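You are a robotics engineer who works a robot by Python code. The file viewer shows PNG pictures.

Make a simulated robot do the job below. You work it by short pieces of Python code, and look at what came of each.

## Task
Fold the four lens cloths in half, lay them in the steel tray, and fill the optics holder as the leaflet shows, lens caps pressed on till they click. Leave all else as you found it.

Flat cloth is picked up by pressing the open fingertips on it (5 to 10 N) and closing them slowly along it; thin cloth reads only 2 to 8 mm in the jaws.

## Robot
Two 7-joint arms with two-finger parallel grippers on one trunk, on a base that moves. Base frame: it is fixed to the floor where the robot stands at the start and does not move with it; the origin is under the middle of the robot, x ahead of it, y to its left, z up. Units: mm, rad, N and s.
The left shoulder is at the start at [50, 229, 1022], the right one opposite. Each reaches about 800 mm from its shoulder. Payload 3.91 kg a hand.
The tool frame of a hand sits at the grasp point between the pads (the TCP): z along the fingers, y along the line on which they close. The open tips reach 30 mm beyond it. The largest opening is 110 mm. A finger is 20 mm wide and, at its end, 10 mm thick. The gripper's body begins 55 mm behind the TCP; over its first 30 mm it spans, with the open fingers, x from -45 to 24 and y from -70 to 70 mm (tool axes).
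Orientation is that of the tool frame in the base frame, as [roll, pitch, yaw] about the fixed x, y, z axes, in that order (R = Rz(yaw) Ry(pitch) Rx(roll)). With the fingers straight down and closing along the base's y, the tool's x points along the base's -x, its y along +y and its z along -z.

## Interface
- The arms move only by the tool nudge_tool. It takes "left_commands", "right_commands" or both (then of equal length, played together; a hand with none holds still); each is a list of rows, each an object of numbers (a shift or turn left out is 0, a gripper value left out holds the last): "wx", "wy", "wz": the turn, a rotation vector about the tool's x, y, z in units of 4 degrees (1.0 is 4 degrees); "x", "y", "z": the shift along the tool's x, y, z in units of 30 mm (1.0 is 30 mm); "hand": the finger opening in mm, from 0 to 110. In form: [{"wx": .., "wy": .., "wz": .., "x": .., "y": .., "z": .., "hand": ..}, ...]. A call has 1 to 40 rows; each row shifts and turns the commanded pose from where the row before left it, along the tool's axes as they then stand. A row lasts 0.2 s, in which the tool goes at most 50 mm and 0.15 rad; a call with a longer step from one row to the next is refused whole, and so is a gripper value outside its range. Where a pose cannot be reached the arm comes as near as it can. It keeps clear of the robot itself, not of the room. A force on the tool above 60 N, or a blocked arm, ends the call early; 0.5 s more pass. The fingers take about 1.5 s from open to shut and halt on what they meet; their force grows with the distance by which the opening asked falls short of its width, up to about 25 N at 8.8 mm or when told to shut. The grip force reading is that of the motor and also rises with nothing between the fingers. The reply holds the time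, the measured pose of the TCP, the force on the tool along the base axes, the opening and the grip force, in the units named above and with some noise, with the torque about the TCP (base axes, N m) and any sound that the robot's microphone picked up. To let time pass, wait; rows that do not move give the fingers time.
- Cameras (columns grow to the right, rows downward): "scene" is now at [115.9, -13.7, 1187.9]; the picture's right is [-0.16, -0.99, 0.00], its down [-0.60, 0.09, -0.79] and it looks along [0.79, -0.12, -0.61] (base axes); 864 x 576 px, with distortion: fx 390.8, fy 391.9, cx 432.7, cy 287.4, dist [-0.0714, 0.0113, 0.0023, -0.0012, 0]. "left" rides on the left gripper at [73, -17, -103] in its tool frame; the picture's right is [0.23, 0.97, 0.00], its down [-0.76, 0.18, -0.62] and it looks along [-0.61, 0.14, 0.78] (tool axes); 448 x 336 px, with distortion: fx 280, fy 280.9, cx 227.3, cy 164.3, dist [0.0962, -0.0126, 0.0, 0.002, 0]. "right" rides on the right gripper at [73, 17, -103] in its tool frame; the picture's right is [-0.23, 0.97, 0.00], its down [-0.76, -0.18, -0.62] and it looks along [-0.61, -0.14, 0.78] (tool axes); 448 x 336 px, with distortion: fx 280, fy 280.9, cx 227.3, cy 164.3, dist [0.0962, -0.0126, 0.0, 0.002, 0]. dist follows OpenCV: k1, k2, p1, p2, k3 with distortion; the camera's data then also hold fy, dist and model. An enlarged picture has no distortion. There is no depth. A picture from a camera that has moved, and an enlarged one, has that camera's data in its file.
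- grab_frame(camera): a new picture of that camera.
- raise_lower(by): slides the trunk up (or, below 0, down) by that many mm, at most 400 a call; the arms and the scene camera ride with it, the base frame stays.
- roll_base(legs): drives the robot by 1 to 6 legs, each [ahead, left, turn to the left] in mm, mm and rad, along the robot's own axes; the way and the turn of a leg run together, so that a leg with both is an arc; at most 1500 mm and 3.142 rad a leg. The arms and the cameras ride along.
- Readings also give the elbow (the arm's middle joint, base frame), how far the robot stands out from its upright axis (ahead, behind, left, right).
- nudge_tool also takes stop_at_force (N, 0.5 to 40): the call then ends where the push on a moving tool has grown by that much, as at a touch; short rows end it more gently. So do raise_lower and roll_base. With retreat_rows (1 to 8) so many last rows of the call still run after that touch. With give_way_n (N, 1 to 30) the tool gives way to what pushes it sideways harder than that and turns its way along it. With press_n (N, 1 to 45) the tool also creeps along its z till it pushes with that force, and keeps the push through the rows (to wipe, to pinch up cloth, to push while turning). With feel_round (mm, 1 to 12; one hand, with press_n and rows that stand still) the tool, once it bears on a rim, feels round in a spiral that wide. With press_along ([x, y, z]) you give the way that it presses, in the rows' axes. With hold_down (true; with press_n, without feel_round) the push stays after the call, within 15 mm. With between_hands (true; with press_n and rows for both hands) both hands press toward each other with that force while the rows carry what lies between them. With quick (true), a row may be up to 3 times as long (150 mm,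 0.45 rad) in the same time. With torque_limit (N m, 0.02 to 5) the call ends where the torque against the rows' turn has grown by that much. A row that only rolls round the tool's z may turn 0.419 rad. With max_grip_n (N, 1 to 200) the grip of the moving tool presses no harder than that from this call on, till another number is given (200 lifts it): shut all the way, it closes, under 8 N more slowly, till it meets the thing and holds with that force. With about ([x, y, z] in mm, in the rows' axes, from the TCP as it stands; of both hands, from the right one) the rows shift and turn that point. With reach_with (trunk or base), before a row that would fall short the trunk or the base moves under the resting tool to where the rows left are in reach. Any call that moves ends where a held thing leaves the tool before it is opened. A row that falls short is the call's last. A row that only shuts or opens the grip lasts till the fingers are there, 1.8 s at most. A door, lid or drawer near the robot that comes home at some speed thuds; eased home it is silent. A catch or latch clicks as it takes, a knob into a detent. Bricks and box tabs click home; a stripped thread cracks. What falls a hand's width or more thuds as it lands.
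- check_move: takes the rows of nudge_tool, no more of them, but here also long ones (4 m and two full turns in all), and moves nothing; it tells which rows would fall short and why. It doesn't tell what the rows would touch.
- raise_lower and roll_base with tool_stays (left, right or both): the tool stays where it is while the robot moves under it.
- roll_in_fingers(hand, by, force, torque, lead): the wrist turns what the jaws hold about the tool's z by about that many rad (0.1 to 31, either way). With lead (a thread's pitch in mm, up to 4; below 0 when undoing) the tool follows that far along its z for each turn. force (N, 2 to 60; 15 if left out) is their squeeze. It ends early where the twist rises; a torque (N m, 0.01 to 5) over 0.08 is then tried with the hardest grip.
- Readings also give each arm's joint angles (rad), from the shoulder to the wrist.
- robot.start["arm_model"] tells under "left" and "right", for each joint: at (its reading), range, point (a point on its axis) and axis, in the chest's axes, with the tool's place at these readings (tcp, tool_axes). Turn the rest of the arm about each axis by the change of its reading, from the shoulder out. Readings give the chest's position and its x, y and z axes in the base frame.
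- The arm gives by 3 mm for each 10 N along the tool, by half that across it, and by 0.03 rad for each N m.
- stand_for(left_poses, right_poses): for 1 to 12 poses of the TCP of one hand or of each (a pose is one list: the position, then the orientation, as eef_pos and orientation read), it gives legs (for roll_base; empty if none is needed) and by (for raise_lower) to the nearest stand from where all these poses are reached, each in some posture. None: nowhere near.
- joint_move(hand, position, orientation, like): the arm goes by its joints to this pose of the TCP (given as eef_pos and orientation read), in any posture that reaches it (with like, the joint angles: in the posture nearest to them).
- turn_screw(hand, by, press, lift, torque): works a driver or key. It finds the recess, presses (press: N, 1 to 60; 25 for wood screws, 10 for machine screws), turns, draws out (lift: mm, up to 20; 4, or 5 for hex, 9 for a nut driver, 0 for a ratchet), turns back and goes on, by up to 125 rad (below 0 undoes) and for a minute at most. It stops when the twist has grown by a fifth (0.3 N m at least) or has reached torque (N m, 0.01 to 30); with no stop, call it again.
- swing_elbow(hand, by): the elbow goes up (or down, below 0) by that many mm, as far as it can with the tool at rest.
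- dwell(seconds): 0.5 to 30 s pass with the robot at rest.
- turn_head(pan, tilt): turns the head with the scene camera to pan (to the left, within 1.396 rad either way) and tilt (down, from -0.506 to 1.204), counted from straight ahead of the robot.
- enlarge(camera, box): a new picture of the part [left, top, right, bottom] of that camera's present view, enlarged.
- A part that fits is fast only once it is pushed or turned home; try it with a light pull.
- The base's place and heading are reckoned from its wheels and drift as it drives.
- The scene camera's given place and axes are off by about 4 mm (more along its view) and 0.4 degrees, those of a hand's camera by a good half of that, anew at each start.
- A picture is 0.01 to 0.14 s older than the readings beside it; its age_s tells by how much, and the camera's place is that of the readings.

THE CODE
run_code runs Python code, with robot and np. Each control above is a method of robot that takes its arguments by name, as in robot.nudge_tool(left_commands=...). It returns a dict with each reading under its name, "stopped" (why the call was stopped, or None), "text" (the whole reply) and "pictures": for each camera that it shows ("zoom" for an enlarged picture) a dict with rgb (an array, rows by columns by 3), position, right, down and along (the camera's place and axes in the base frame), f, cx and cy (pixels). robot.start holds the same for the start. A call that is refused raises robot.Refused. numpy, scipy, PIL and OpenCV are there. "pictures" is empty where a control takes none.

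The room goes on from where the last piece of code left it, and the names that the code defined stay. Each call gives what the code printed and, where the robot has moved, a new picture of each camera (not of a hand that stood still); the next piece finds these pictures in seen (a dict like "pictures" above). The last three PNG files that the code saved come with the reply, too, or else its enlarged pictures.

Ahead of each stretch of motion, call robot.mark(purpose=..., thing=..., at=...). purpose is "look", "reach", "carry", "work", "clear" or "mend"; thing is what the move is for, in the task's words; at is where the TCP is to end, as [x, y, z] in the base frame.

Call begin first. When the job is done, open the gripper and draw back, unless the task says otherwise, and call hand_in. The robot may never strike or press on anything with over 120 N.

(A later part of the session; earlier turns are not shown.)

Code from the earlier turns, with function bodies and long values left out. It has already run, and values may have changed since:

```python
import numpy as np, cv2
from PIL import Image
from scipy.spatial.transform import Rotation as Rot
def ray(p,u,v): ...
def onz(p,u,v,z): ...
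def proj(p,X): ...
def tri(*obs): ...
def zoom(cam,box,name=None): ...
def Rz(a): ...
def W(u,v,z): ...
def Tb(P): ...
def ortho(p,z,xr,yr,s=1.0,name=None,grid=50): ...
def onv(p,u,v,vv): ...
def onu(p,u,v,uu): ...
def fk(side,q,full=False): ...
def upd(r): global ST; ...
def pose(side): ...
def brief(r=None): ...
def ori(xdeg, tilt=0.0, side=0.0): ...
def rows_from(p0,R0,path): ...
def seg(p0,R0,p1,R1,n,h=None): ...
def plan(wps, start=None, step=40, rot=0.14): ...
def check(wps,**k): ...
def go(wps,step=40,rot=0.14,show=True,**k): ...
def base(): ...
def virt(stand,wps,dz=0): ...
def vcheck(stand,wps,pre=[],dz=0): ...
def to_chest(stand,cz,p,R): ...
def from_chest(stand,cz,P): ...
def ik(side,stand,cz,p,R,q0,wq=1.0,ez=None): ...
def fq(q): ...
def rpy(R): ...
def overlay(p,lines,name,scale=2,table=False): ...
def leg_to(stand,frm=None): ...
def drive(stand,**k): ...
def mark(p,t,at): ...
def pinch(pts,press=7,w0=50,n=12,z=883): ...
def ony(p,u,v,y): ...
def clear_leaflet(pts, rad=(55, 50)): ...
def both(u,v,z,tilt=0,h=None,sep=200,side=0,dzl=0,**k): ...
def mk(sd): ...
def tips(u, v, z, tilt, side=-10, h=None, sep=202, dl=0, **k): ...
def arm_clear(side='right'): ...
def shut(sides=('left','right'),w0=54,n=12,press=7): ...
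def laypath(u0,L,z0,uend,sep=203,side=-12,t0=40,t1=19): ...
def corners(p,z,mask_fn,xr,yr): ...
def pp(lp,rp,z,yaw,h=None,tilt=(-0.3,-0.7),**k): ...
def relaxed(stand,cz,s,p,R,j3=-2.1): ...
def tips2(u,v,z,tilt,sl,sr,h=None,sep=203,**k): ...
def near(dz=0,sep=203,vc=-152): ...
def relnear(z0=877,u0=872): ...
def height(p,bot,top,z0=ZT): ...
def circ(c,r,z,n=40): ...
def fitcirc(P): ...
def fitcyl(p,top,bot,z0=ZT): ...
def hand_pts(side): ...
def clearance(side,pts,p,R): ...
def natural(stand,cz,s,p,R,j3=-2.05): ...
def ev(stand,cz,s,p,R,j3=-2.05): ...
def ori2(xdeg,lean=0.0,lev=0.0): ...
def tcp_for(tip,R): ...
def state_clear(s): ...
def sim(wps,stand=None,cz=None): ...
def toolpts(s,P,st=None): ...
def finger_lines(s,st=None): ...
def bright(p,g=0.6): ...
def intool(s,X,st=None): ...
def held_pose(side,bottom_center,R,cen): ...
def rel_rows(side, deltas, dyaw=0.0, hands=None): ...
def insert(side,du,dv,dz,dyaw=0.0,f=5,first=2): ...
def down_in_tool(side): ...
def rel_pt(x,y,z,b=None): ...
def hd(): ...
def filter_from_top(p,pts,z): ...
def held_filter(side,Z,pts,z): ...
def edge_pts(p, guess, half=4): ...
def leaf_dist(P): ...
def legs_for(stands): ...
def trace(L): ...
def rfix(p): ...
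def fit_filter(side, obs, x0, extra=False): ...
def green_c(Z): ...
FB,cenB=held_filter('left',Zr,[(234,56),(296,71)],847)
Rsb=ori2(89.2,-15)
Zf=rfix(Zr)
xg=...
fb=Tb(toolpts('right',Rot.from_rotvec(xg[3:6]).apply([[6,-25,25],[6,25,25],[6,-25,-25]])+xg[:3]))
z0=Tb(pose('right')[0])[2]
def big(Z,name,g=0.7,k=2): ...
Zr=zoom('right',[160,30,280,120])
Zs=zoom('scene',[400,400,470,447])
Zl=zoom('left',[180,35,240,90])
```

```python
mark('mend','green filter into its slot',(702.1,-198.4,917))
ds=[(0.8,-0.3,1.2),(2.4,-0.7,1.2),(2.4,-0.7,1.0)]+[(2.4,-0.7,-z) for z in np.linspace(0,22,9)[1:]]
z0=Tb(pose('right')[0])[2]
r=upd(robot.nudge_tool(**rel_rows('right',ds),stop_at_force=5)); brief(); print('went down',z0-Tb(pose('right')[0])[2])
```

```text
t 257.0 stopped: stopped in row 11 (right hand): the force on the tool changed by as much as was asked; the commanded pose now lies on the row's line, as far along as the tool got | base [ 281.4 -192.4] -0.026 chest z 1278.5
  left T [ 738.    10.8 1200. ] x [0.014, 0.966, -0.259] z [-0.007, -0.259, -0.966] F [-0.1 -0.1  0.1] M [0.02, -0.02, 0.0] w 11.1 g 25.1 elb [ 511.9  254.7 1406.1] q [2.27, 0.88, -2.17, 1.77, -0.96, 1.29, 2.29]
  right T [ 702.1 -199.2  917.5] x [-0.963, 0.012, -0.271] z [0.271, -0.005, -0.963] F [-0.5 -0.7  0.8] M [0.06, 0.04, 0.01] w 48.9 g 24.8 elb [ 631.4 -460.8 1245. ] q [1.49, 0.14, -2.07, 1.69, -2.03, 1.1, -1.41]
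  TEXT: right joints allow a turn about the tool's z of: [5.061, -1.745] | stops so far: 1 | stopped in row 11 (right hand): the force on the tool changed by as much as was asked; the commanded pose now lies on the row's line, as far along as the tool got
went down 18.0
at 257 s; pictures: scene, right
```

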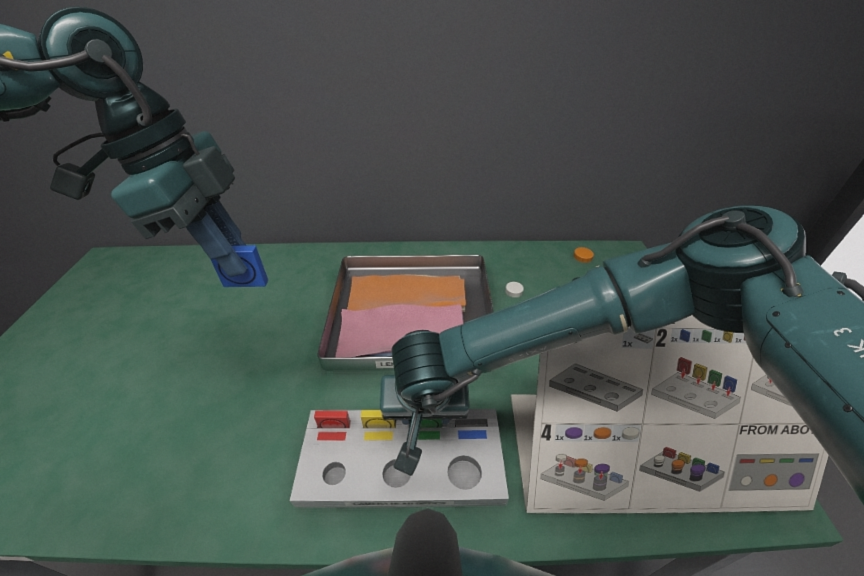

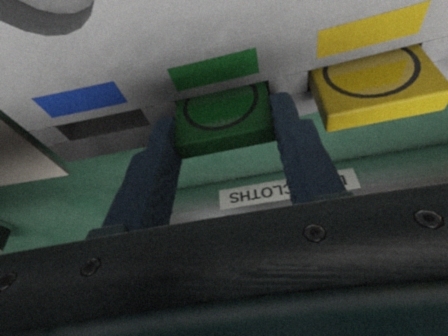

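```python
mark('clear','green filter',(720,-420,1235))
r=upd(robot.nudge_tool(right_commands=[dict(hand=58.0)]))
p,R=pose('right'); p=Tb(p); pl=Tb(pose('left')[0])
w1=[dict(right=(p+[-2,0,42],R,58),left=(pl,Rsb,None),step=21),dict(right=((685,-225,1100),ori2(150,-8),66),left=((735,0,1170),Rsb,None)),dict(right=((690,-310,1200),ori2(120,-3),70),left=((725,-60,1110),Rsb,None)),dict(right=((730,-440,1235),ori2(92,0),72),left=((715,-160,1040),Rsb,None))]
w2=[dict(left=(held_pose('left',(711.3,-264,925),Rsb,cenB),Rsb,None),step=35),dict(left=(held_pose('left',(710.5,-265,880),Rsb,cenB),Rsb,None),step=15)]
sim(w1); sim(w2); c=check(w1+w2)
if 'every row' in c['text']:
    go(w1,show=False); mark('carry','blue filter to its slot',w2[-1]['left'][0]); go(w2); print(state_clear('left'))
    Zr=zoom('left',[160,0,320,120],'z1.png'); Zs=zoom('scene',[420,390,530,463],'z2.png')
```

```text
left ['e0 j4 1.78 j7 2.3 cl(339, 380)', 'e0 j4 1.82 j7 2.3 cl(316, 357)', 'e0 j4 1.88 j7 2.5 cl(237, 279)', 'e0 j4 1.81 j7 2.7 cl(125, 165)']
right ['e0 j4 1.77 j7 -1.4 cl(61, 78)', 'e0 j4 1.86 j7 -1.1 cl(74, 125)', 'e0 j4 1.87 j7 -0.9 cl(140, 167)', 'e0 j4 1.71 j7 -0.8 cl(171, 194)']
left ['e0 j4 1.56 j7 2.9 cl(26, 62)', 'e0 j4 1.49 j7 2.9 cl(25, 60)']
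23 rows: every row is in reach
t 263.0 stopped: None | base [ 281.4 -192.4] -0.026 chest z 1279.4
  left T [ 711.2 -259.3  934.2] x [0.011, 0.966, -0.257] z [0.001, -0.257, -0.966] F [-0.2 -0.5 -0.2] M [0.07, -0.03, 0.0] w 11.1 g 24.8 elb [ 646.7   17.7 1303.1] q [1.69, 0.03, -2.27, 1.5, -1.28, 0.64, 2.88]
  right T [ 729.  -440.6 1234.3] x [-0.033, 0.999, 0.005] z [0.001, 0.005, -1.0] F [-0.1 -0.5  0. ] M [0.08, -0.03, 0.0] w 72.9 g 0.0 elb [ 518.1 -650.1 1373.1] q [2.02, 0.85, -1.71, 1.72, -1.25, 1.72, -0.76]
  TEXT: left joints allow a turn about the tool's z of: [5.934, -0.349] | stops so far: 1
(26, 61)
at 263 s; pictures: scene, right, left, z1.png, z2.png
```

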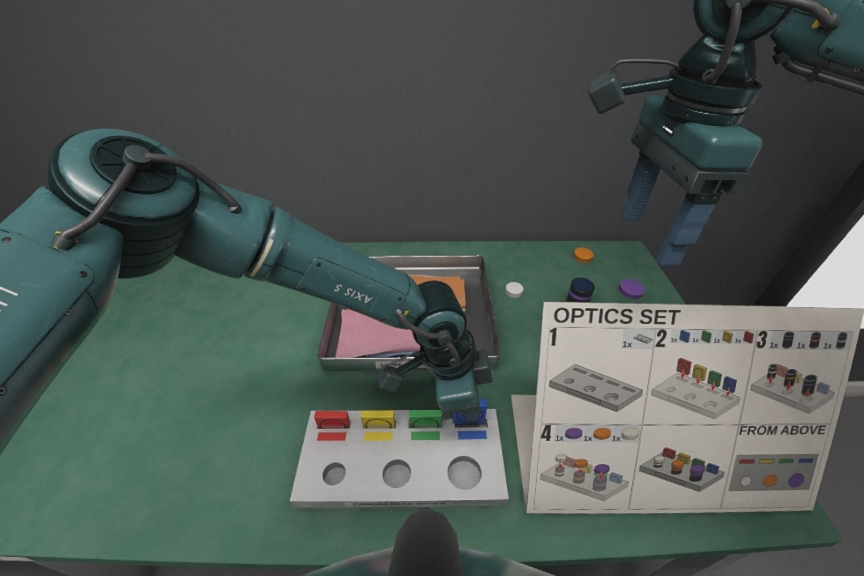

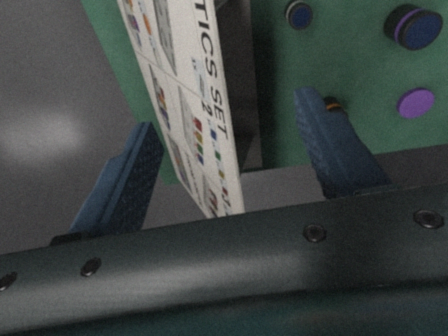

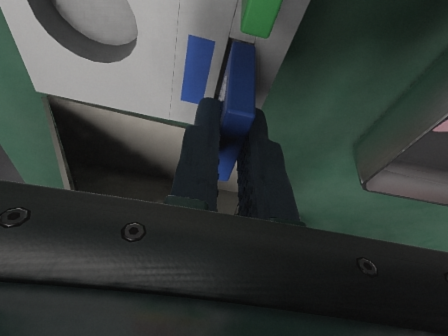

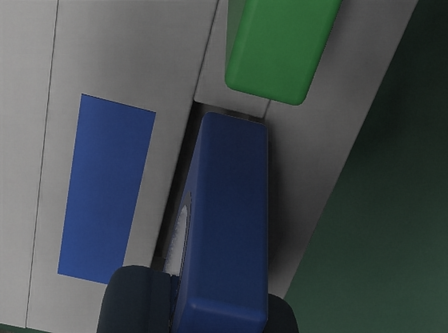

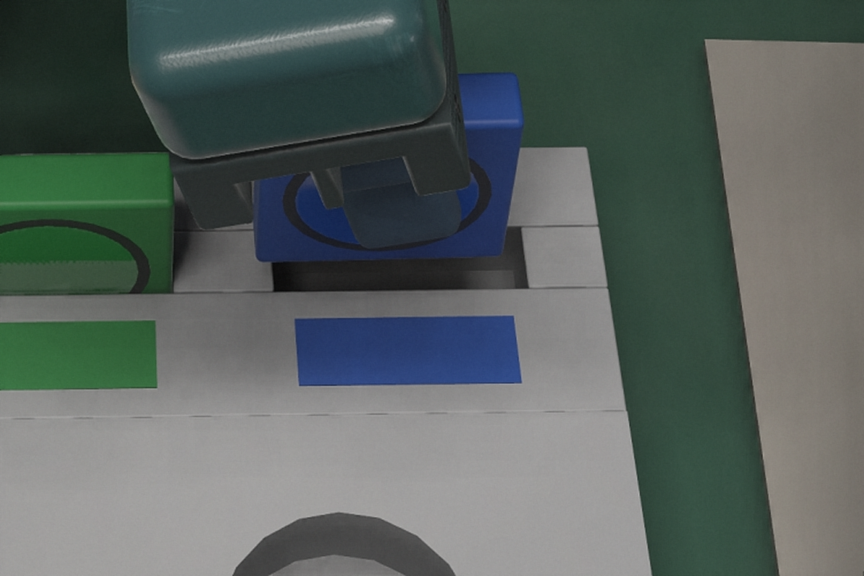

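```python
for z in(873,875,877):
    sl=np.array([Tb(onz(Zr,u,v,z))[:2] for u,v in[(194,100),(265,118)]]); a,b_=Tb(onz(Zr,81,93,z)),Tb(onz(Zr,57,274,z))
    print(z,'slot',sl.ravel(),'patch',np.linalg.norm(a-b_).round(1),'yaw',np.degrees(np.arctan2((a-b_)[1],(a-b_)[0])).round(1))
fc=Tb(toolpts('left',FB)); print(fc,np.array([Tb(onz(Zr,u,v,fc[0,2])) for u,v in[(205,110),(268,124)]]))
print('scene slot',[Tb(onz(Zs,u,v,874))[:2] for u,v in[(274,292),(528,289)]],'filter',[[Tb(onz(Zs,u,v,z))[:2] for u,v in[(256,262),(504,257)]] for z in(879,881)])
```

```text
873 slot [ 704.  -239.8  717.9 -240. ] patch 45.1 yaw 88.8
875 slot [ 703.9 -238.7  717.6 -238.9] patch 44.5 yaw 88.8
877 slot [ 703.8 -237.6  717.2 -237.8] patch 43.8 yaw 88.8
[[ 706.4 -239.2  880. ]
 [ 718.  -239.2  880. ]] [[ 705.9 -237.3  880. ]
 [ 717.6 -237.1  880. ]]
scene slot [array([ 705. , -242.7]), array([ 704.2, -294.3])] filter [[array([ 708.9, -239.1]), array([ 708.6, -289.5])], [array([ 707.8, -239. ]), array([ 707.5, -289.2])]]
at 263 s; pictures: none, as the robot has not moved
```

```python
mark('carry','blue filter into its slot',(710,-263.6,908))
z0=Tb(pose('left')[0])[2]
insert('left',-1.2,-4.3,31,-0.3,first=3); print('went down',z0-Tb(pose('left')[0])[2])
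```

```text
t 265.9 stopped: stopped in row 12 (left hand): the force on the tool changed by as much as was asked; the commanded pose now lies on the row's line, as far along as the tool got | base [ 281.4 -192.4] -0.026 chest z 1279.4
  left T [ 709.3 -264.4  908.9] x [0.019, 0.966, -0.257] z [-0.001, -0.257, -0.966] F [-0.5 -0.1  0.2] M [0.02, 0.01, 0.0] w 11.1 g 25.4 elb [ 646.9    7.8 1284.1] q [1.63, -0.0, -2.29, 1.44, -1.3, 0.61, 2.87]
  right T [ 728.8 -440.4 1234.4] x [-0.033, 0.999, 0.005] z [0.001, 0.005, -1.0] F [ 0.1 -0.5  0.1] M [0.09, 0.01, 0.0] w 72.9 g 0.2 elb [ 518.1 -650.1 1373.1] q [2.02, 0.85, -1.71, 1.72, -1.25, 1.72, -0.76]
  TEXT: left joints allow a turn about the tool's z of: [5.76, -0.175] | stops so far: 1 | stopped in row 12 (left hand): the force on the tool changed by as much as was asked; the commanded pose now lies on the row's line, as far along as the tool got
went down 25.300000000000068
at 266 s; pictures: scene, left
```

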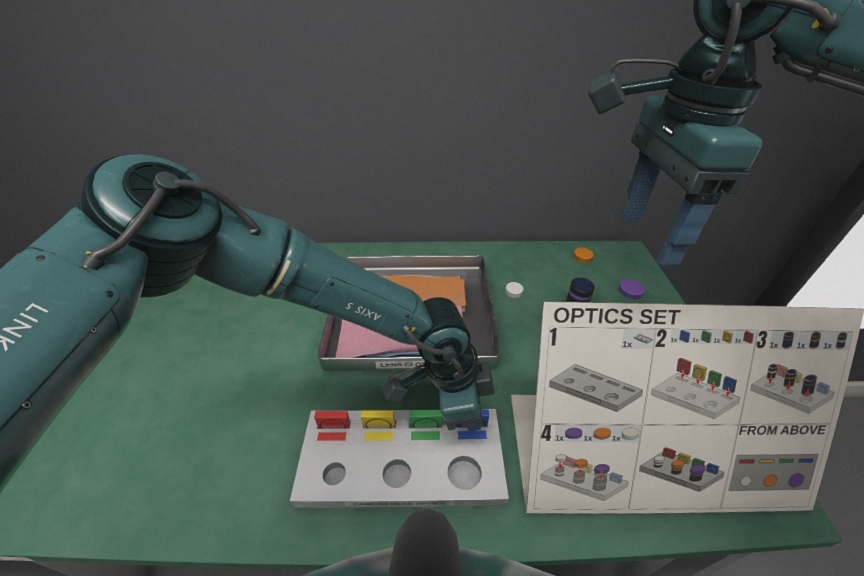

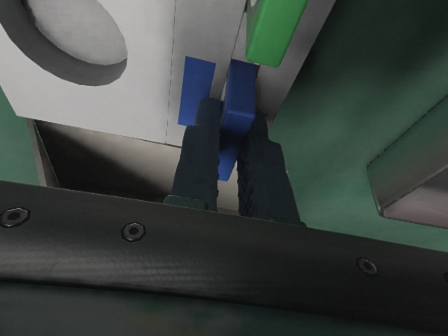

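```python
def seg_d(Q,a,b):
    a=np.array(a,float);e=np.array(b,float)-a; t=np.clip((Q-a)@e/(e@e),0,1); return np.linalg.norm(Q-(a+t[:,None]*e),axis=1)
def leaf_dist(P):
    P=np.atleast_2d(P); Q=np.stack([P[:,0]+0.04*(-333-P[:,1]),P[:,2]],1)
    d=np.hypot(np.maximum(seg_d(Q,(588,850),(735,1119))-3,0),np.maximum(np.maximum(P[:,1]+331,-772-P[:,1]),0))
    T=[(590,850),(695,1040),(768,850)]; g=np.minimum.reduce([seg_d(Q,T[i],T[(i+1)%3]) for i in range(3)])
    ins=np.ones(len(P),bool)
    for i in range(3):
        a,b=np.array(T[i]),np.array(T[(i+1)%3]); e=b-a; ins&=((Q-a)@np.array([e[1],-e[0]]))>0
    g[ins]=0
    return np.minimum.reduce([d,np.hypot(g,P[:,1]+428),np.hypot(g,P[:,1]+685)])
def ev2(stand,s,p,R):
    o=[]
    for j3 in(-1.9,-2.25):
        e,q,pts=natural(stand,1279,s,tcp_for(p,R),R,j3); o.append('e%d j4 %.2f j2 %.2f j7 %.1f cl%s'%(round(e),q[3],q[1],q[6],clearance(s,pts,tcp_for(p,R),R)))
    return ' | '.join(o)
for stand in [(375,-450,0),(375,-380,0),(375,-300,0)]:
    print(stand)
    for s,nm,p,R in [('left','wl',(836,-474,872),ori2(90,0)),('left','wl-15',(836,-474,872),ori2(90,-15)),('left','wl b',(836,-474,872),ori2(0,-15)),('right','wl b',(836,-474,872),ori2(180,15)),('right','wl',(836,-474,872),ori2(90,0)),('right','ol',(898,-640,878),ori2(90,0)),('right','ol-12',(898,-640,878),ori2(90,-12)),('right','pl',(990,-526,885),ori2(90,-12)),
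                     ('right','h p',(634,-252,893),ori2(90,-12)),('right','h o',(635,-154,886),ori2(90,-12)),('left','h w',(636,-63,880),ori2(80,0)),('left','wc',(1045,-398,852),ori2(150,-22)),('right','wc',(1045,-398,852),ori2(180,-22))]:
        print('   ',s,nm,ev2(stand,s,p,R))
```

```text
(375, -450, 0)
    left wl e0 j4 1.25 j2 0.07 j7 2.8 cl(46, 6) | e0 j4 1.25 j2 -0.05 j7 2.8 cl(46, 28)
    left wl-15 e0 j4 1.38 j2 0.24 j7 2.7 cl(37, 11) | e0 j4 1.38 j2 0.12 j7 2.7 cl(37, 24)
    left wl b e0 j4 0.90 j2 -0.05 j7 0.9 cl(85, 10) | e0 j4 0.90 j2 -0.13 j7 0.8 cl(85, 33)
    right wl b e0 j4 1.06 j2 0.11 j7 -2.2 cl(61, 20) | e0 j4 1.06 j2 0.01 j7 -2.3 cl(61, 48)
    right wl e0 j4 1.38 j2 0.22 j7 -0.3 cl(46, 13) | e0 j4 1.38 j2 0.09 j7 -0.4 cl(46, 35)
    right ol e0 j4 1.31 j2 0.54 j7 -0.8 cl(110, 27) | e0 j4 1.31 j2 0.45 j7 -0.8 cl(110, 58)
    right ol-12 e0 j4 1.27 j2 0.43 j7 -0.6 cl(113, 27) | e0 j4 1.27 j2 0.33 j7 -0.6 cl(113, 57)
    right pl e12 j4 0.13 j2 -0.26 j7 -1.1 cl(197, 8) | e12 j4 0.13 j2 -0.27 j7 -1.1 cl(197, 8)
    right h p e35 j4 1.30 j2 -0.37 j7 0.1 cl(37, 6) | e35 j4 1.30 j2 -0.37 j7 0.1 cl(37, 6)
    right h o e118 j4 1.29 j2 -0.37 j7 0.1 cl(134, 7) | e118 j4 1.29 j2 -0.37 j7 0.1 cl(134, 7)
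    left h w e0 j4 2.18 j2 1.58 j7 2.1 cl(200, 231) | e0 j4 2.18 j2 1.58 j7 2.1 cl(200, 231)
    left wc e2 j4 0.30 j2 -0.09 j7 3.0 cl(164, 12) | e0 j4 0.34 j2 -0.10 j7 3.0 cl(164, 17)
    right wc e32 j4 0.16 j2 -0.37 j7 -2.4 cl(153, -22) | e32 j4 0.17 j2 -0.37 j7 -2.4 cl(153, -21)
(375, -380, 0)
    left wl e0 j4 0.99 j2 -0.16 j7 2.8 cl(46, 0) | e0 j4 1.00 j2 -0.26 j7 2.7 cl(46, 18)
    left wl-15 e0 j4 1.20 j2 0.02 j7 2.7 cl(37, 13) | e0 j4 1.20 j2 -0.09 j7 2.7 cl(37, 21)
    left wl b e0 j4 0.50 j2 -0.34 j7 0.8 cl(85, -8) | e0 j4 0.51 j2 -0.37 j7 0.8 cl(85, 3)
    right wl b e0 j4 1.21 j2 0.30 j7 -2.3 cl(61, 20) | e0 j4 1.21 j2 0.21 j7 -2.3 cl(61, 50)
    right wl e0 j4 1.51 j2 0.42 j7 -0.4 cl(46, 9) | e0 j4 1.51 j2 0.30 j7 -0.4 cl(46, 33)
    right ol e0 j4 1.31 j2 0.68 j7 -0.9 cl(110, 22) | e0 j4 1.31 j2 0.60 j7 -0.9 cl(110, 49)
    right ol-12 e0 j4 1.31 j2 0.59 j7 -0.8 cl(113, 22) | e0 j4 1.31 j2 0.50 j7 -0.7 cl(113, 51)
    right pl e0 j4 0.38 j2 -0.04 j7 -1.1 cl(197, 20) | e0 j4 0.38 j2 -0.07 j7 -1.1 cl(197, 31)
    right h p e0 j4 1.44 j2 -0.34 j7 0.3 cl(37, 19) | e0 j4 1.44 j2 -0.37 j7 0.3 cl(37, 30)
    right h o e58 j4 1.29 j2 -0.37 j7 0.1 cl(134, 9) | e58 j4 1.29 j2 -0.37 j7 0.1 cl(134, 9)
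    left h w e0 j4 2.28 j2 1.41 j7 2.4 cl(200, 231) | e0 j4 2.28 j2 1.38 j7 2.5 cl(200, 231)
    left wc e14 j4 0.07 j2 -0.30 j7 3.0 cl(164, 6) | e14 j4 0.08 j2 -0.30 j7 3.0 cl(164, 8)
    right wc e7 j4 0.13 j2 -0.29 j7 -2.6 cl(153, -22) | e7 j4 0.13 j2 -0.30 j7 -2.6 cl(153, -22)
(375, -300, 0)
    left wl e17 j4 0.71 j2 -0.37 j7 2.7 cl(46, -27) | e17 j4 0.71 j2 -0.37 j7 2.7 cl(46, -26)
    left wl-15 e0 j4 0.86 j2 -0.26 j7 2.7 cl(37, 4) | e0 j4 0.86 j2 -0.34 j7 2.6 cl(37, 9)
    left wl b e44 j4 0.57 j2 -0.37 j7 1.0 cl(85, -7) | e44 j4 0.57 j2 -0.37 j7 1.0 cl(85, -7)
    right wl b e0 j4 1.30 j2 0.50 j7 -2.4 cl(61, 16) | e0 j4 1.30 j2 0.41 j7 -2.4 cl(61, 45)
    right wl e0 j4 1.59 j2 0.63 j7 -0.5 cl(46, 2) | e0 j4 1.59 j2 0.52 j7 -0.5 cl(46, 25)
    right ol e0 j4 1.25 j2 0.81 j7 -1.1 cl(110, 16) | e0 j4 1.25 j2 0.73 j7 -1.1 cl(110, 39)
    right ol-12 e0 j4 1.29 j2 0.74 j7 -0.9 cl(113, 16) | e0 j4 1.29 j2 0.65 j7 -0.9 cl(113, 41)
    right pl e0 j4 0.60 j2 0.20 j7 -1.1 cl(197, 29) | e0 j4 0.60 j2 0.15 j7 -1.1 cl(197, 47)
    right h p e0 j4 1.76 j2 -0.08 j7 0.3 cl(37, 6) | e0 j4 1.75 j2 -0.31 j7 0.4 cl(37, 58)
    right h o e0 j4 1.34 j2 -0.37 j7 0.2 cl(134, 9) | e1 j4 1.34 j2 -0.37 j7 0.2 cl(134, 10)
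    left h w e0 j4 2.33 j2 1.14 j7 2.7 cl(200, 231) | e0 j4 2.33 j2 1.06 j7 2.8 cl(200, 231)
    left wc e44 j4 0.26 j2 -0.34 j7 -3.0 cl(164, 46) | e44 j4 0.26 j2 -0.34 j7 -3.0 cl(164, 46)
    right wc e0 j4 0.57 j2 0.04 j7 -2.4 cl(153, -2) | e0 j4 0.57 j2 -0.00 j7 -2.4 cl(153, 15)
at 266 s; pictures: none, as the robot has not moved
```

```python
stand=(372,-455,0)
for nm,p,opts in [('wl',(836,-474,872),[(x,l) for x in(20,40,60,80) for l in(-15,-25,-33)]+[(x,l) for x in(-140,-120) for l in (25,35)]),('wc',(1045,-398,853),[(x,l) for x in(-60,-45,-30,-15) for l in(22,30)]+[(150,-25),(135,-25)])]:
    for x,l in opts: print(nm,x,l,ev2(stand,'left',p,ori2(x,l)))
```

```text
wl 20 -15 e0 j4 0.99 j2 0.04 j7 1.2 cl(68, 15) | e0 j4 0.99 j2 -0.05 j7 1.2 cl(68, 35)
wl 20 -25 e0 j4 0.73 j2 -0.04 j7 1.0 cl(84, 8) | e0 j4 0.73 j2 -0.11 j7 0.9 cl(84, 23)
wl 20 -33 e0 j4 0.34 j2 -0.19 j7 0.8 cl(96, -17) | e0 j4 0.34 j2 -0.22 j7 0.8 cl(96, -9)
wl 40 -15 e0 j4 1.10 j2 0.11 j7 1.6 cl(52, 20) | e0 j4 1.10 j2 0.01 j7 1.5 cl(52, 36)
wl 40 -25 e0 j4 0.95 j2 0.10 j7 1.4 cl(64, 25) | e0 j4 0.95 j2 0.02 j7 1.3 cl(64, 36)
wl 40 -33 e0 j4 0.79 j2 0.07 j7 1.2 cl(74, 25) | e0 j4 0.79 j2 -0.00 j7 1.1 cl(74, 31)
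wl 60 -15 e0 j4 1.22 j2 0.18 j7 2.0 cl(52, 19) | e0 j4 1.22 j2 0.07 j7 1.9 cl(52, 34)
wl 60 -25 e0 j4 1.16 j2 0.22 j7 1.8 cl(53, 32) | e0 j4 1.16 j2 0.12 j7 1.7 cl(53, 39)
wl 60 -33 e0 j4 1.09 j2 0.24 j7 1.6 cl(57, 43) | e0 j4 1.09 j2 0.15 j7 1.4 cl(57, 45)
wl 80 -15 e0 j4 1.33 j2 0.23 j7 2.5 cl(46, 13) | e0 j4 1.33 j2 0.11 j7 2.4 cl(46, 28)
wl 80 -25 e0 j4 1.34 j2 0.31 j7 2.3 cl(49, 26) | e0 j4 1.34 j2 0.20 j7 2.1 cl(49, 30)
wl 80 -33 e0 j4 1.33 j2 0.36 j7 2.1 cl(52, 40) | e0 j4 1.33 j2 0.25 j7 1.9 cl(52, 38)
wl -140 25 e0 j4 0.95 j2 0.10 j7 -1.7 cl(76, 25) | e0 j4 0.95 j2 0.02 j7 -1.9 cl(76, 36)
wl -140 35 e0 j4 0.74 j2 0.05 j7 -2.0 cl(87, 23) | e0 j4 0.74 j2 -0.01 j7 -2.1 cl(87, 28)
wl -120 25 e0 j4 1.16 j2 0.22 j7 -1.3 cl(56, 32) | e0 j4 1.16 j2 0.12 j7 -1.5 cl(56, 39)
wl -120 35 e0 j4 1.06 j2 0.24 j7 -1.6 cl(63, 46) | e0 j4 1.06 j2 0.15 j7 -1.8 cl(63, 46)
wc -60 22 e17 j4 0.13 j2 -0.10 j7 -1.0 cl(201, 8) | e17 j4 0.12 j2 -0.11 j7 -1.0 cl(201, 7)
wc -60 30 e7 j4 0.13 j2 -0.06 j7 -1.1 cl(196, 14) | e7 j4 0.13 j2 -0.07 j7 -1.1 cl(196, 15)
wc -45 22 e5 j4 0.13 j2 -0.12 j7 -0.6 cl(192, -1) | e5 j4 0.13 j2 -0.14 j7 -0.7 cl(192, -1)
wc -45 30 e0 j4 0.49 j2 0.07 j7 -0.5 cl(184, 45) | e0 j4 0.49 j2 0.03 j7 -0.6 cl(184, 44)
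wc -30 22 e0 j4 0.31 j2 -0.07 j7 -0.2 cl(193, 10) | e0 j4 0.31 j2 -0.10 j7 -0.2 cl(193, 12)
wc -30 30 e0 j4 0.67 j2 0.11 j7 0.1 cl(180, 45) | e0 j4 0.67 j2 0.05 j7 0.1 cl(180, 45)
wc -15 22 e0 j4 0.39 j2 -0.07 j7 0.3 cl(195, 8) | e0 j4 0.39 j2 -0.10 j7 0.3 cl(195, 11)
wc -15 30 e0 j4 0.71 j2 0.08 j7 0.6 cl(177, 32) | e0 j4 0.71 j2 0.02 j7 0.7 cl(177, 33)
wc 150 -25 e3 j4 0.44 j2 -0.06 j7 3.0 cl(160, 25) | e1 j4 0.48 j2 -0.07 j7 3.0 cl(160, 29)
wc 135 -25 e0 j4 0.21 j2 -0.08 j7 2.5 cl(190, 10) | e0 j4 0.21 j2 -0.10 j7 2.5 cl(190, 10)
at 266 s; pictures: none, as the robot has not moved
```

```python
mark('clear','blue filter',rel_pt(450,170,1200))
r=upd(robot.nudge_tool(left_commands=[dict(hand=28.0)]))
p,R=pose('left'); p=Tb(p)
wp=[dict(left=(p+[0,5,48],R,32),step=24),dict(left=((715,-170,1070),ori2(80,-20),45)),dict(left=(rel_pt(460,170,1180),ori2(65,-25),56))]
sim(wp); c=check(wp)
if 'every row' in c['text']:
    go(wp); Zh=zoom('scene',[280,385,540,525],'z1.png')
    mark('reach','white and orange lenses',(832,-285,1180)); drive((372,-450,0)); print(state_clear('left'),state_clear('right'))
```

```text
left ['e0 j4 1.53 j7 2.9 cl(27, 61)', 'e0 j4 1.78 j7 2.5 cl(125, 169)', 'e0 j4 1.63 j7 1.9 cl(287, 339)']
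12 rows: every row is in reach
t 270.1 stopped: None | base [ 281.4 -192.4] -0.026 chest z 1279.4
  left T [ 747.2  -33.7 1178.9] x [0.382, 0.822, -0.422] z [-0.175, -0.384, -0.906] F [-0.3 -0.6 -0.7] M [0.04, -0.01, 0.0] w 56.2 g 0.1 elb [ 554.   236.  1366.1] q [1.99, 0.81, -1.94, 1.62, -0.87, 1.36, 1.86]
  right T [ 728.9 -440.4 1234.4] x [-0.033, 0.999, 0.005] z [0.001, 0.005, -1.0] F [ 0.1 -0.5  0. ] M [0.08, 0.0, 0.0] w 72.9 g 0.0 elb [ 518.1 -650.1 1373.1] q [2.02, 0.85, -1.71, 1.72, -1.25, 1.72, -0.76]
  TEXT: left joints allow a turn about the tool's z of: [5.061, -1.396] | stops so far: 1
t 273.0 stopped: None | base [ 368.2 -452.3] 0.002 chest z 1279.4
  left T [ 832.7 -277.4 1179.1] x [0.359, 0.832, -0.422] z [-0.164, -0.389, -0.906] F [-0.1 -1.  -0.4] M [0.1, -0.01, -0.03] w 56.2 g 0.1 elb [ 632.8  -12.2 1365.9] q [1.99, 0.81, -1.94, 1.62, -0.87, 1.36, 1.86]
  right T [ 825.9 -684.2 1234.6] x [-0.061, 0.998, 0.005] z [0.001, 0.005, -1.0] F [-0.  -0.4  0. ] M [0.07, -0.0, 0.0] w 72.9 g 0.1 elb [ 621.3 -900.3 1372.8] q [2.02, 0.85, -1.71, 1.72, -1.25, 1.72, -0.76]
  TEXT: stops so far: 1
(144, 182) (171, 213)
at 273 s; pictures: scene, right, left, z1.png
```

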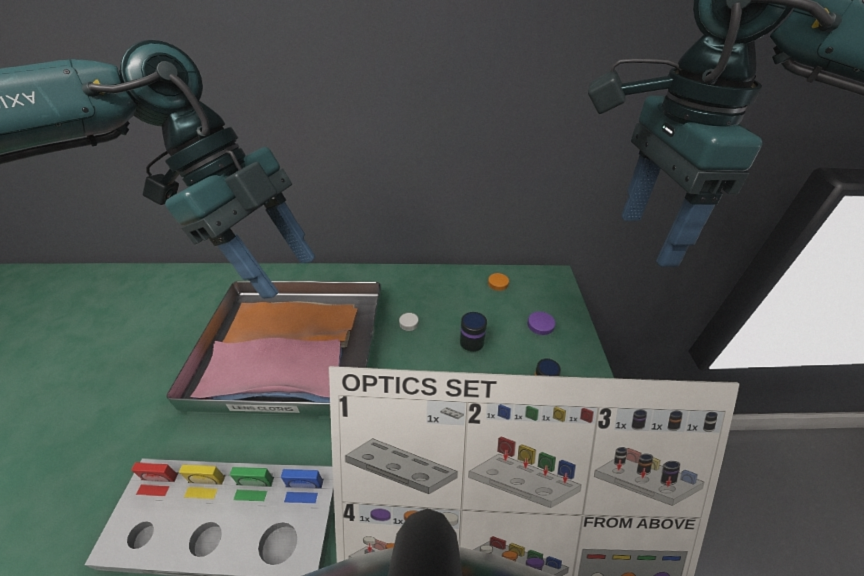

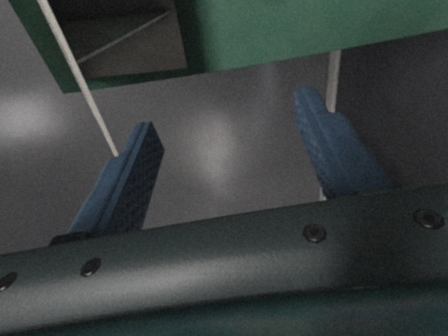

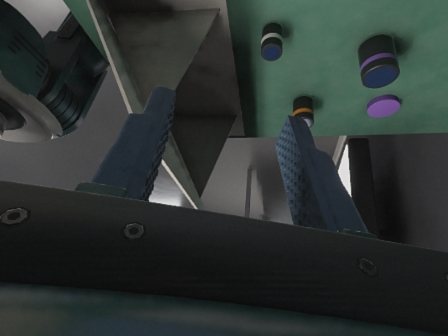

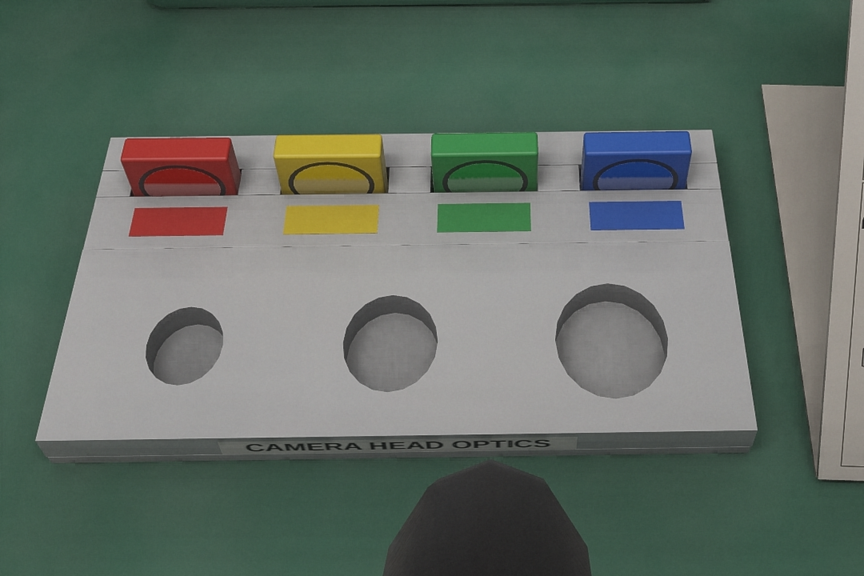

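```python
Zw=zoom('left',[240,10,310,72]); 
def cyl_lines(c,r,z0,h,col=(0,255,0)): return [(circ(c,r,z0),col),(circ(c,r,z0+h),col)]
overlay(bright(Zw,0.7),cyl_lines((836,-474),16,847,48),'a.png',2,table=True)
Zo=zoom('scene',[500,340,600,400]); overlay(bright(Zo,0.7),cyl_lines((898,-640),20,849,56),'b.png',1,table=True)
```

```text
at 273 s; pictures: a.png, b.png
```

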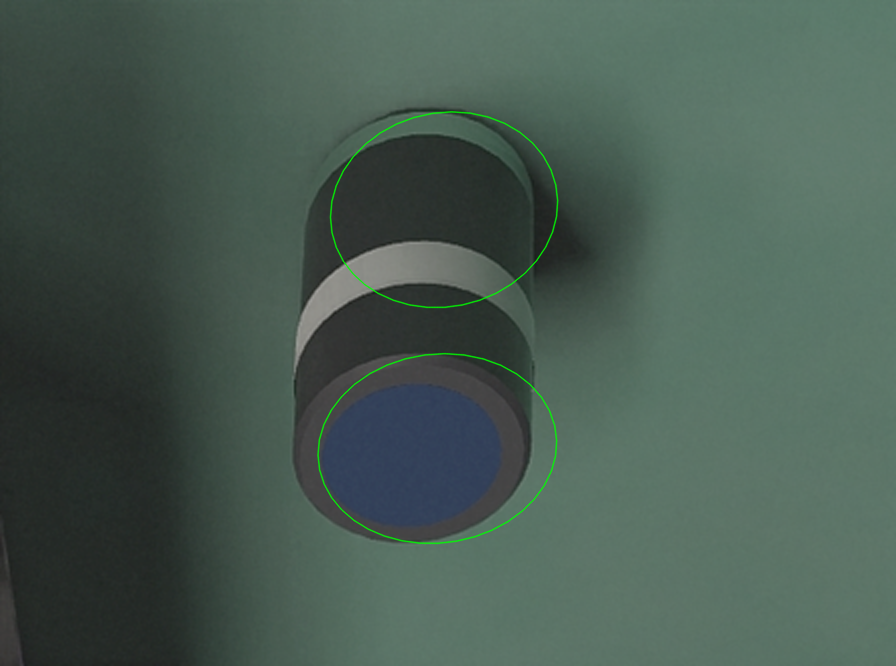

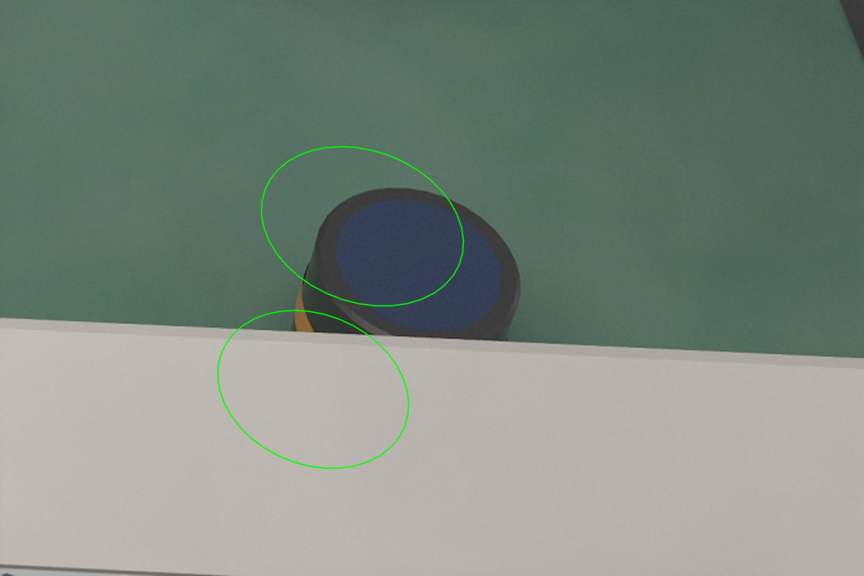

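```python
cw=Tb(onz(Zw,412/2,451/2,895))[:2]; co=Tb(onz(Zo,418,263,905))[:2]; print(cw,co)
Rw=ori2(65,-32); dxw=np.array([np.cos(np.radians(65)),np.sin(np.radians(65))])
wp=[dict(left=(tcp_for((845,-370,1040),Rw),Rw,56)),dict(left=(tcp_for((*(cw+22*dxw),945),Rw),Rw,56),step=35),dict(left=(tcp_for((*(cw+8*dxw),912),Rw),Rw,56),step=20)]
fin=[dict(left=(tcp_for((*(cw-5*dxw),876),Rw),Rw,50))]
sim(wp+fin); c=check(wp+fin)
if 'every row' in c['text']:
    mark('reach','white lens',wp[-1]['left'][0]); go(wp); print(state_clear('left'))
    Zw=zoom('left',[150,0,330,150]); overlay(bright(Zw,0.7),cyl_lines(cw,16,847,48),'a.png',2,table=True)
```

```text
[ 832.8 -473.7] [ 888.3 -649.3]
left ['e0 j4 1.46 j7 1.8 cl(49, 109)', 'e0 j4 1.29 j7 1.8 cl(71, 75)', 'e0 j4 1.24 j7 1.8 cl(67, 55)', 'e0 j4 1.16 j7 1.7 cl(52, 38)']
11 rows: every row is in reach
t 275.5 stopped: None | base [ 368.4 -452.6] 0.002 chest z 1279.6
  left T [ 842.3 -452.7  937.1] x [0.359, 0.769, -0.529] z [-0.226, -0.479, -0.848] F [ 0.2 -0.7 -0.4] M [0.07, 0.03, -0.03] w 56.2 g 0.0 elb [ 719.  -149.  1229.9] q [1.43, 0.3, -1.97, 1.26, -0.95, 0.9, 1.78]
  right T [ 826.1 -685.  1234.3] x [-0.061, 0.998, 0.005] z [0.001, 0.005, -1.0] F [-0.  -0.7 -0.1] M [0.1, -0.02, 0.0] w 72.9 g 0.0 elb [ 621.3 -900.3 1372.8] q [2.02, 0.85, -1.71, 1.72, -1.25, 1.72, -0.76]
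  TEXT: left joints allow a turn about the tool's z of: [4.887, -1.571] | stops so far: 1
(67, 53)
at 275 s; pictures: scene, left, a.png
```

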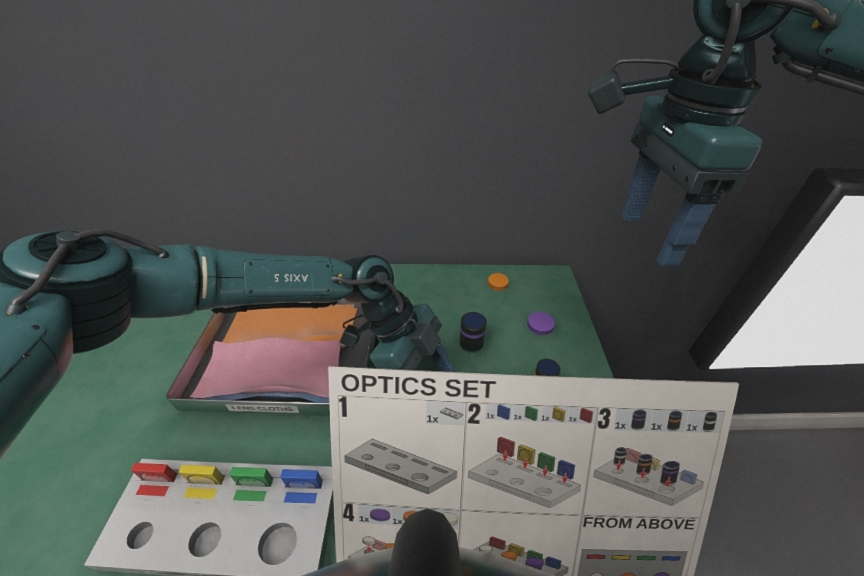

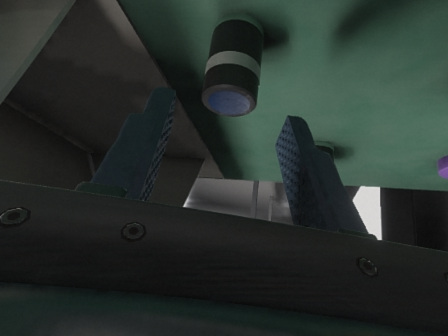

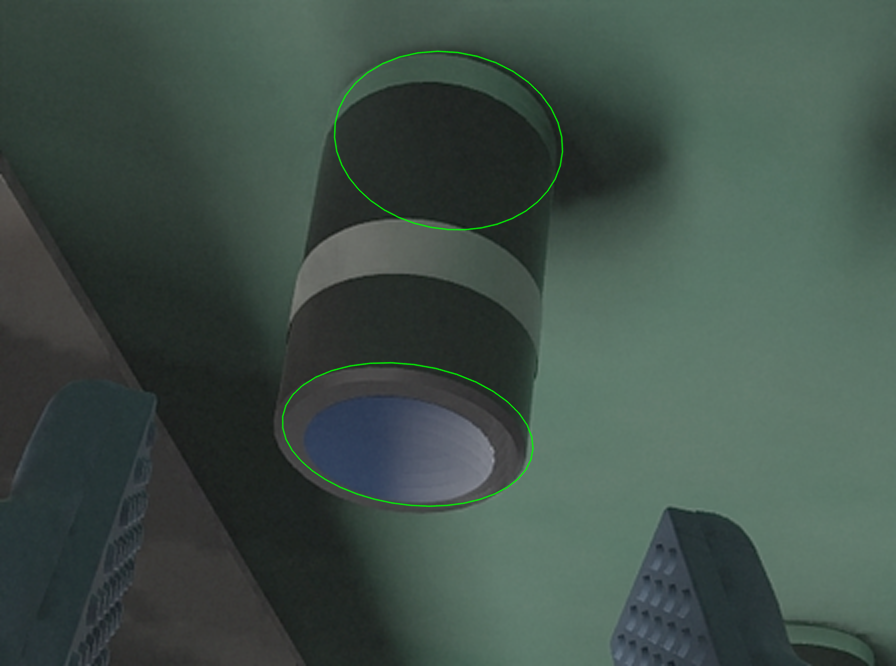

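```python
cw=Tb(onz(Zw,402/2,441/2,895.5))[:2]; print(cw)
wp=[dict(left=(tcp_for((*(cw-5*dxw),876.5),Rw),Rw,46),step=14)]
mark('reach','white lens',wp[-1]['left'][0]); go(wp,show=False)
r=upd(robot.nudge_tool(left_commands=[dict(hand=0.0),dict(x=0.0),dict(x=0.0)])); brief(); print(state_clear('left'))
Zw=zoom('left',[160,20,320,150]); overlay(bright(Zw,0.7),cyl_lines(cw,16,847.5,48),'a.png',2,table=True)
CW=intool('left',W(*cw,847.5)); AX=pose('left')[1].T@[0,0,1.]; print(CW,AX)
```

```text
[ 832.5 -473.1]
t 277.9 stopped: None | base [ 368.3 -452.6] 0.002 chest z 1279.6
  left T [ 837.2 -463.8  902. ] x [0.359, 0.769, -0.529] z [-0.227, -0.478, -0.848] F [-0.  -0.6 -0.7] M [0.12, 0.04, -0.05] w 30.8 g 24.8 elb [ 717.4 -165.1 1207. ] q [1.36, 0.25, -1.98, 1.18, -0.96, 0.87, 1.75]
  right T [ 826.  -684.8 1234.3] x [-0.061, 0.998, 0.005] z [0.001, 0.005, -1.0] F [-0.  -0.6 -0.1] M [0.1, -0.02, 0.0] w 72.9 g 0.2 elb [ 621.3 -900.3 1372.8] q [2.02, 0.85, -1.71, 1.72, -1.25, 1.72, -0.76]
  TEXT: left joints allow a turn about the tool's z of: [4.887, -1.571] | stops so far: 1
(52, 37)
[20.  -0.2 51.8] [-0.5 -0.  -0.8]
at 278 s; pictures: scene, left, a.png
```

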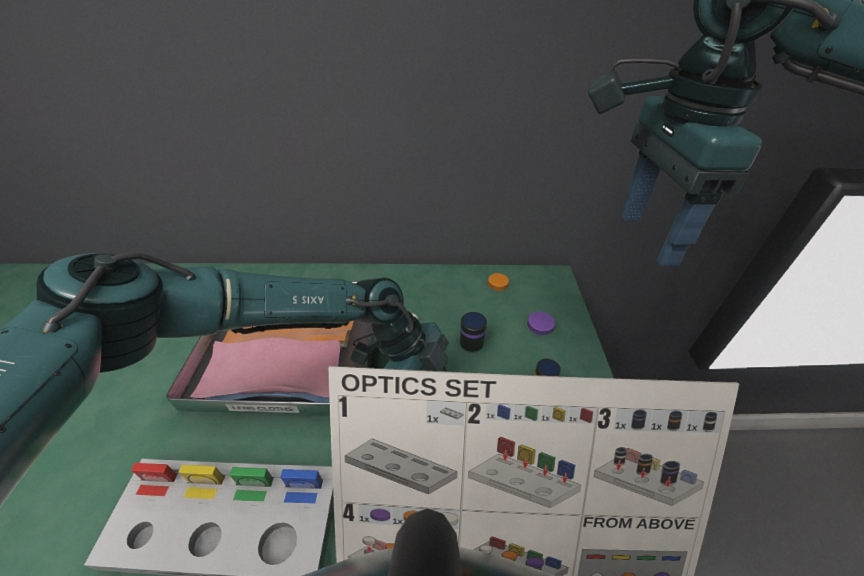

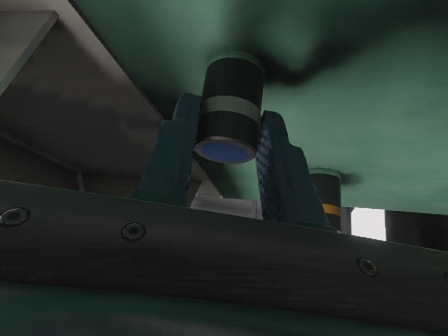

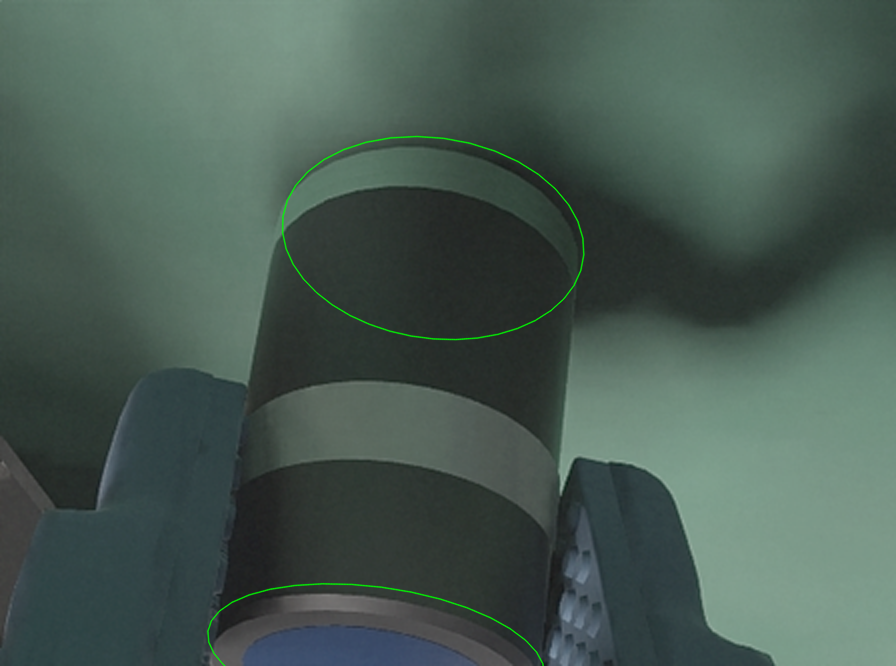

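```python
Zh=zoom('scene',[75,440,345,576])
def holes(Z,z=874):
    s=3; xr=(585,690); yr=(-300,-20); im=ortho(Z,z,xr,yr,s,None,0).astype(np.float32).mean(2); im=cv2.GaussianBlur(im,(0,0),1.0); out=[]
    a=np.linspace(0,2*np.pi,72,endpoint=False)
    from scipy.ndimage import map_coordinates as mc
    for c0,r_ in[((636,-63),16.6),((635,-154),20.6),((634,-252),24.6)]:
        best=None
        for du in np.arange(-12,12.1,0.5):
            for dv in np.arange(-12,12.1,0.5):
                f=lambda rr: mc(im,[(xr[1]-(c0[0]+du+rr*np.cos(a)))*s,(yr[1]-(c0[1]+dv+rr*np.sin(a)))*s],order=1)
                sc=np.clip(f(r_+0.7)-f(r_-0.7),0,12).mean()
                if best is None or sc>best[0]: best=(sc,c0[0]+du,c0[1]+dv)
        out.append(best)
    return np.array(out)
H=holes(Zh); print(H)
hw=H[0,1:]+[-1.5,3]
Ro=ori2(90,0)
pl=Tb(pose('left')[0]); pr=Tb(pose('right')[0])
wp=[dict(left=(pl+[3,12,60],Rw,None),right=(pr,Ro,None),step=22),dict(left=(held_pose('left',(850,-330,950),Rw,CW),Rw,None),right=((845,-675,1215),Ro,66),step=40),
    dict(left=(held_pose('left',(720,-130,945),Rw,CW),Rw,None),right=((880,-655,1120),Ro,66),step=45),dict(left=(held_pose('left',(*(hw+[4,-3]),915),Rw,CW),Rw,None),right=((886,-650,1050),Ro,66),step=35),dict(left=(held_pose('left',(*hw,881),Rw,CW),Rw,None),right=((885,-649,1000),Ro,66),step=17)]
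sim(wp); c=check(wp)
if 'every row' in c['text']:
    mark('carry','white lens to its hole',wp[-1]['left'][0]); go(wp); print(state_clear('right'))
    Zr=zoom('left',[160,0,320,130]); big(Zr,'z1.png'); Zs=zoom('scene',[95,490,195,570],'z2.png')
```

```text
[[  12.   635.5  -66.5]
 [  12.   634.  -156.5]
 [  12.   632.5 -253.5]]
left ['e0 j4 1.30 j7 1.8 cl(68, 63)', 'e0 j4 1.40 j7 1.6 cl(70, 115)', 'e0 j4 1.77 j7 1.4 cl(182, 226)', 'e0 j4 1.85 j7 1.2 cl(236, 292)', 'e0 j4 1.79 j7 1.1 cl(239, 294)']
right ['e0 j4 1.70 j7 -0.7 cl(171, 213)', 'e0 j4 1.64 j7 -0.7 cl(157, 204)', 'e0 j4 1.55 j7 -0.7 cl(100, 154)', 'e0 j4 1.52 j7 -0.7 cl(91, 113)', 'e0 j4 1.49 j7 -0.7 cl(95, 82)']
20 rows: every row is in reach
t 282.5 stopped: None | base [ 368.3 -452.6] 0.002 chest z 1279.0
  left T [636.2 -54.1 933.4] x [0.354, 0.77, -0.53] z [-0.222, -0.482, -0.848] F [ 0.3 -1.2 -1.8] M [0.06, 0.07, -0.05] w 30.8 g 24.9 elb [ 437.1   86.9 1267. ] q [1.49, 1.57, -2.12, 1.8, -1.12, 1.14, 1.11]
  right T [ 884.5 -649.7 1000. ] x [0.004, 1.0, 0.0] z [0.0, -0.0, -1.0] F [-0.1 -0.7  0. ] M [0.11, -0.0, 0.0] w 65.9 g 0.1 elb [ 680.3 -852.8 1277. ] q [1.59, 0.65, -1.88, 1.51, -1.54, 1.27, -0.72]
  TEXT: left joints allow a turn about the tool's z of: [4.014, -1.745] | right joints allow a turn about the tool's z of: [3.665, -2.269] | stops so far: 1
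(94, 80)
at 282 s; pictures: scene, right, left, z1.png, z2.png
```

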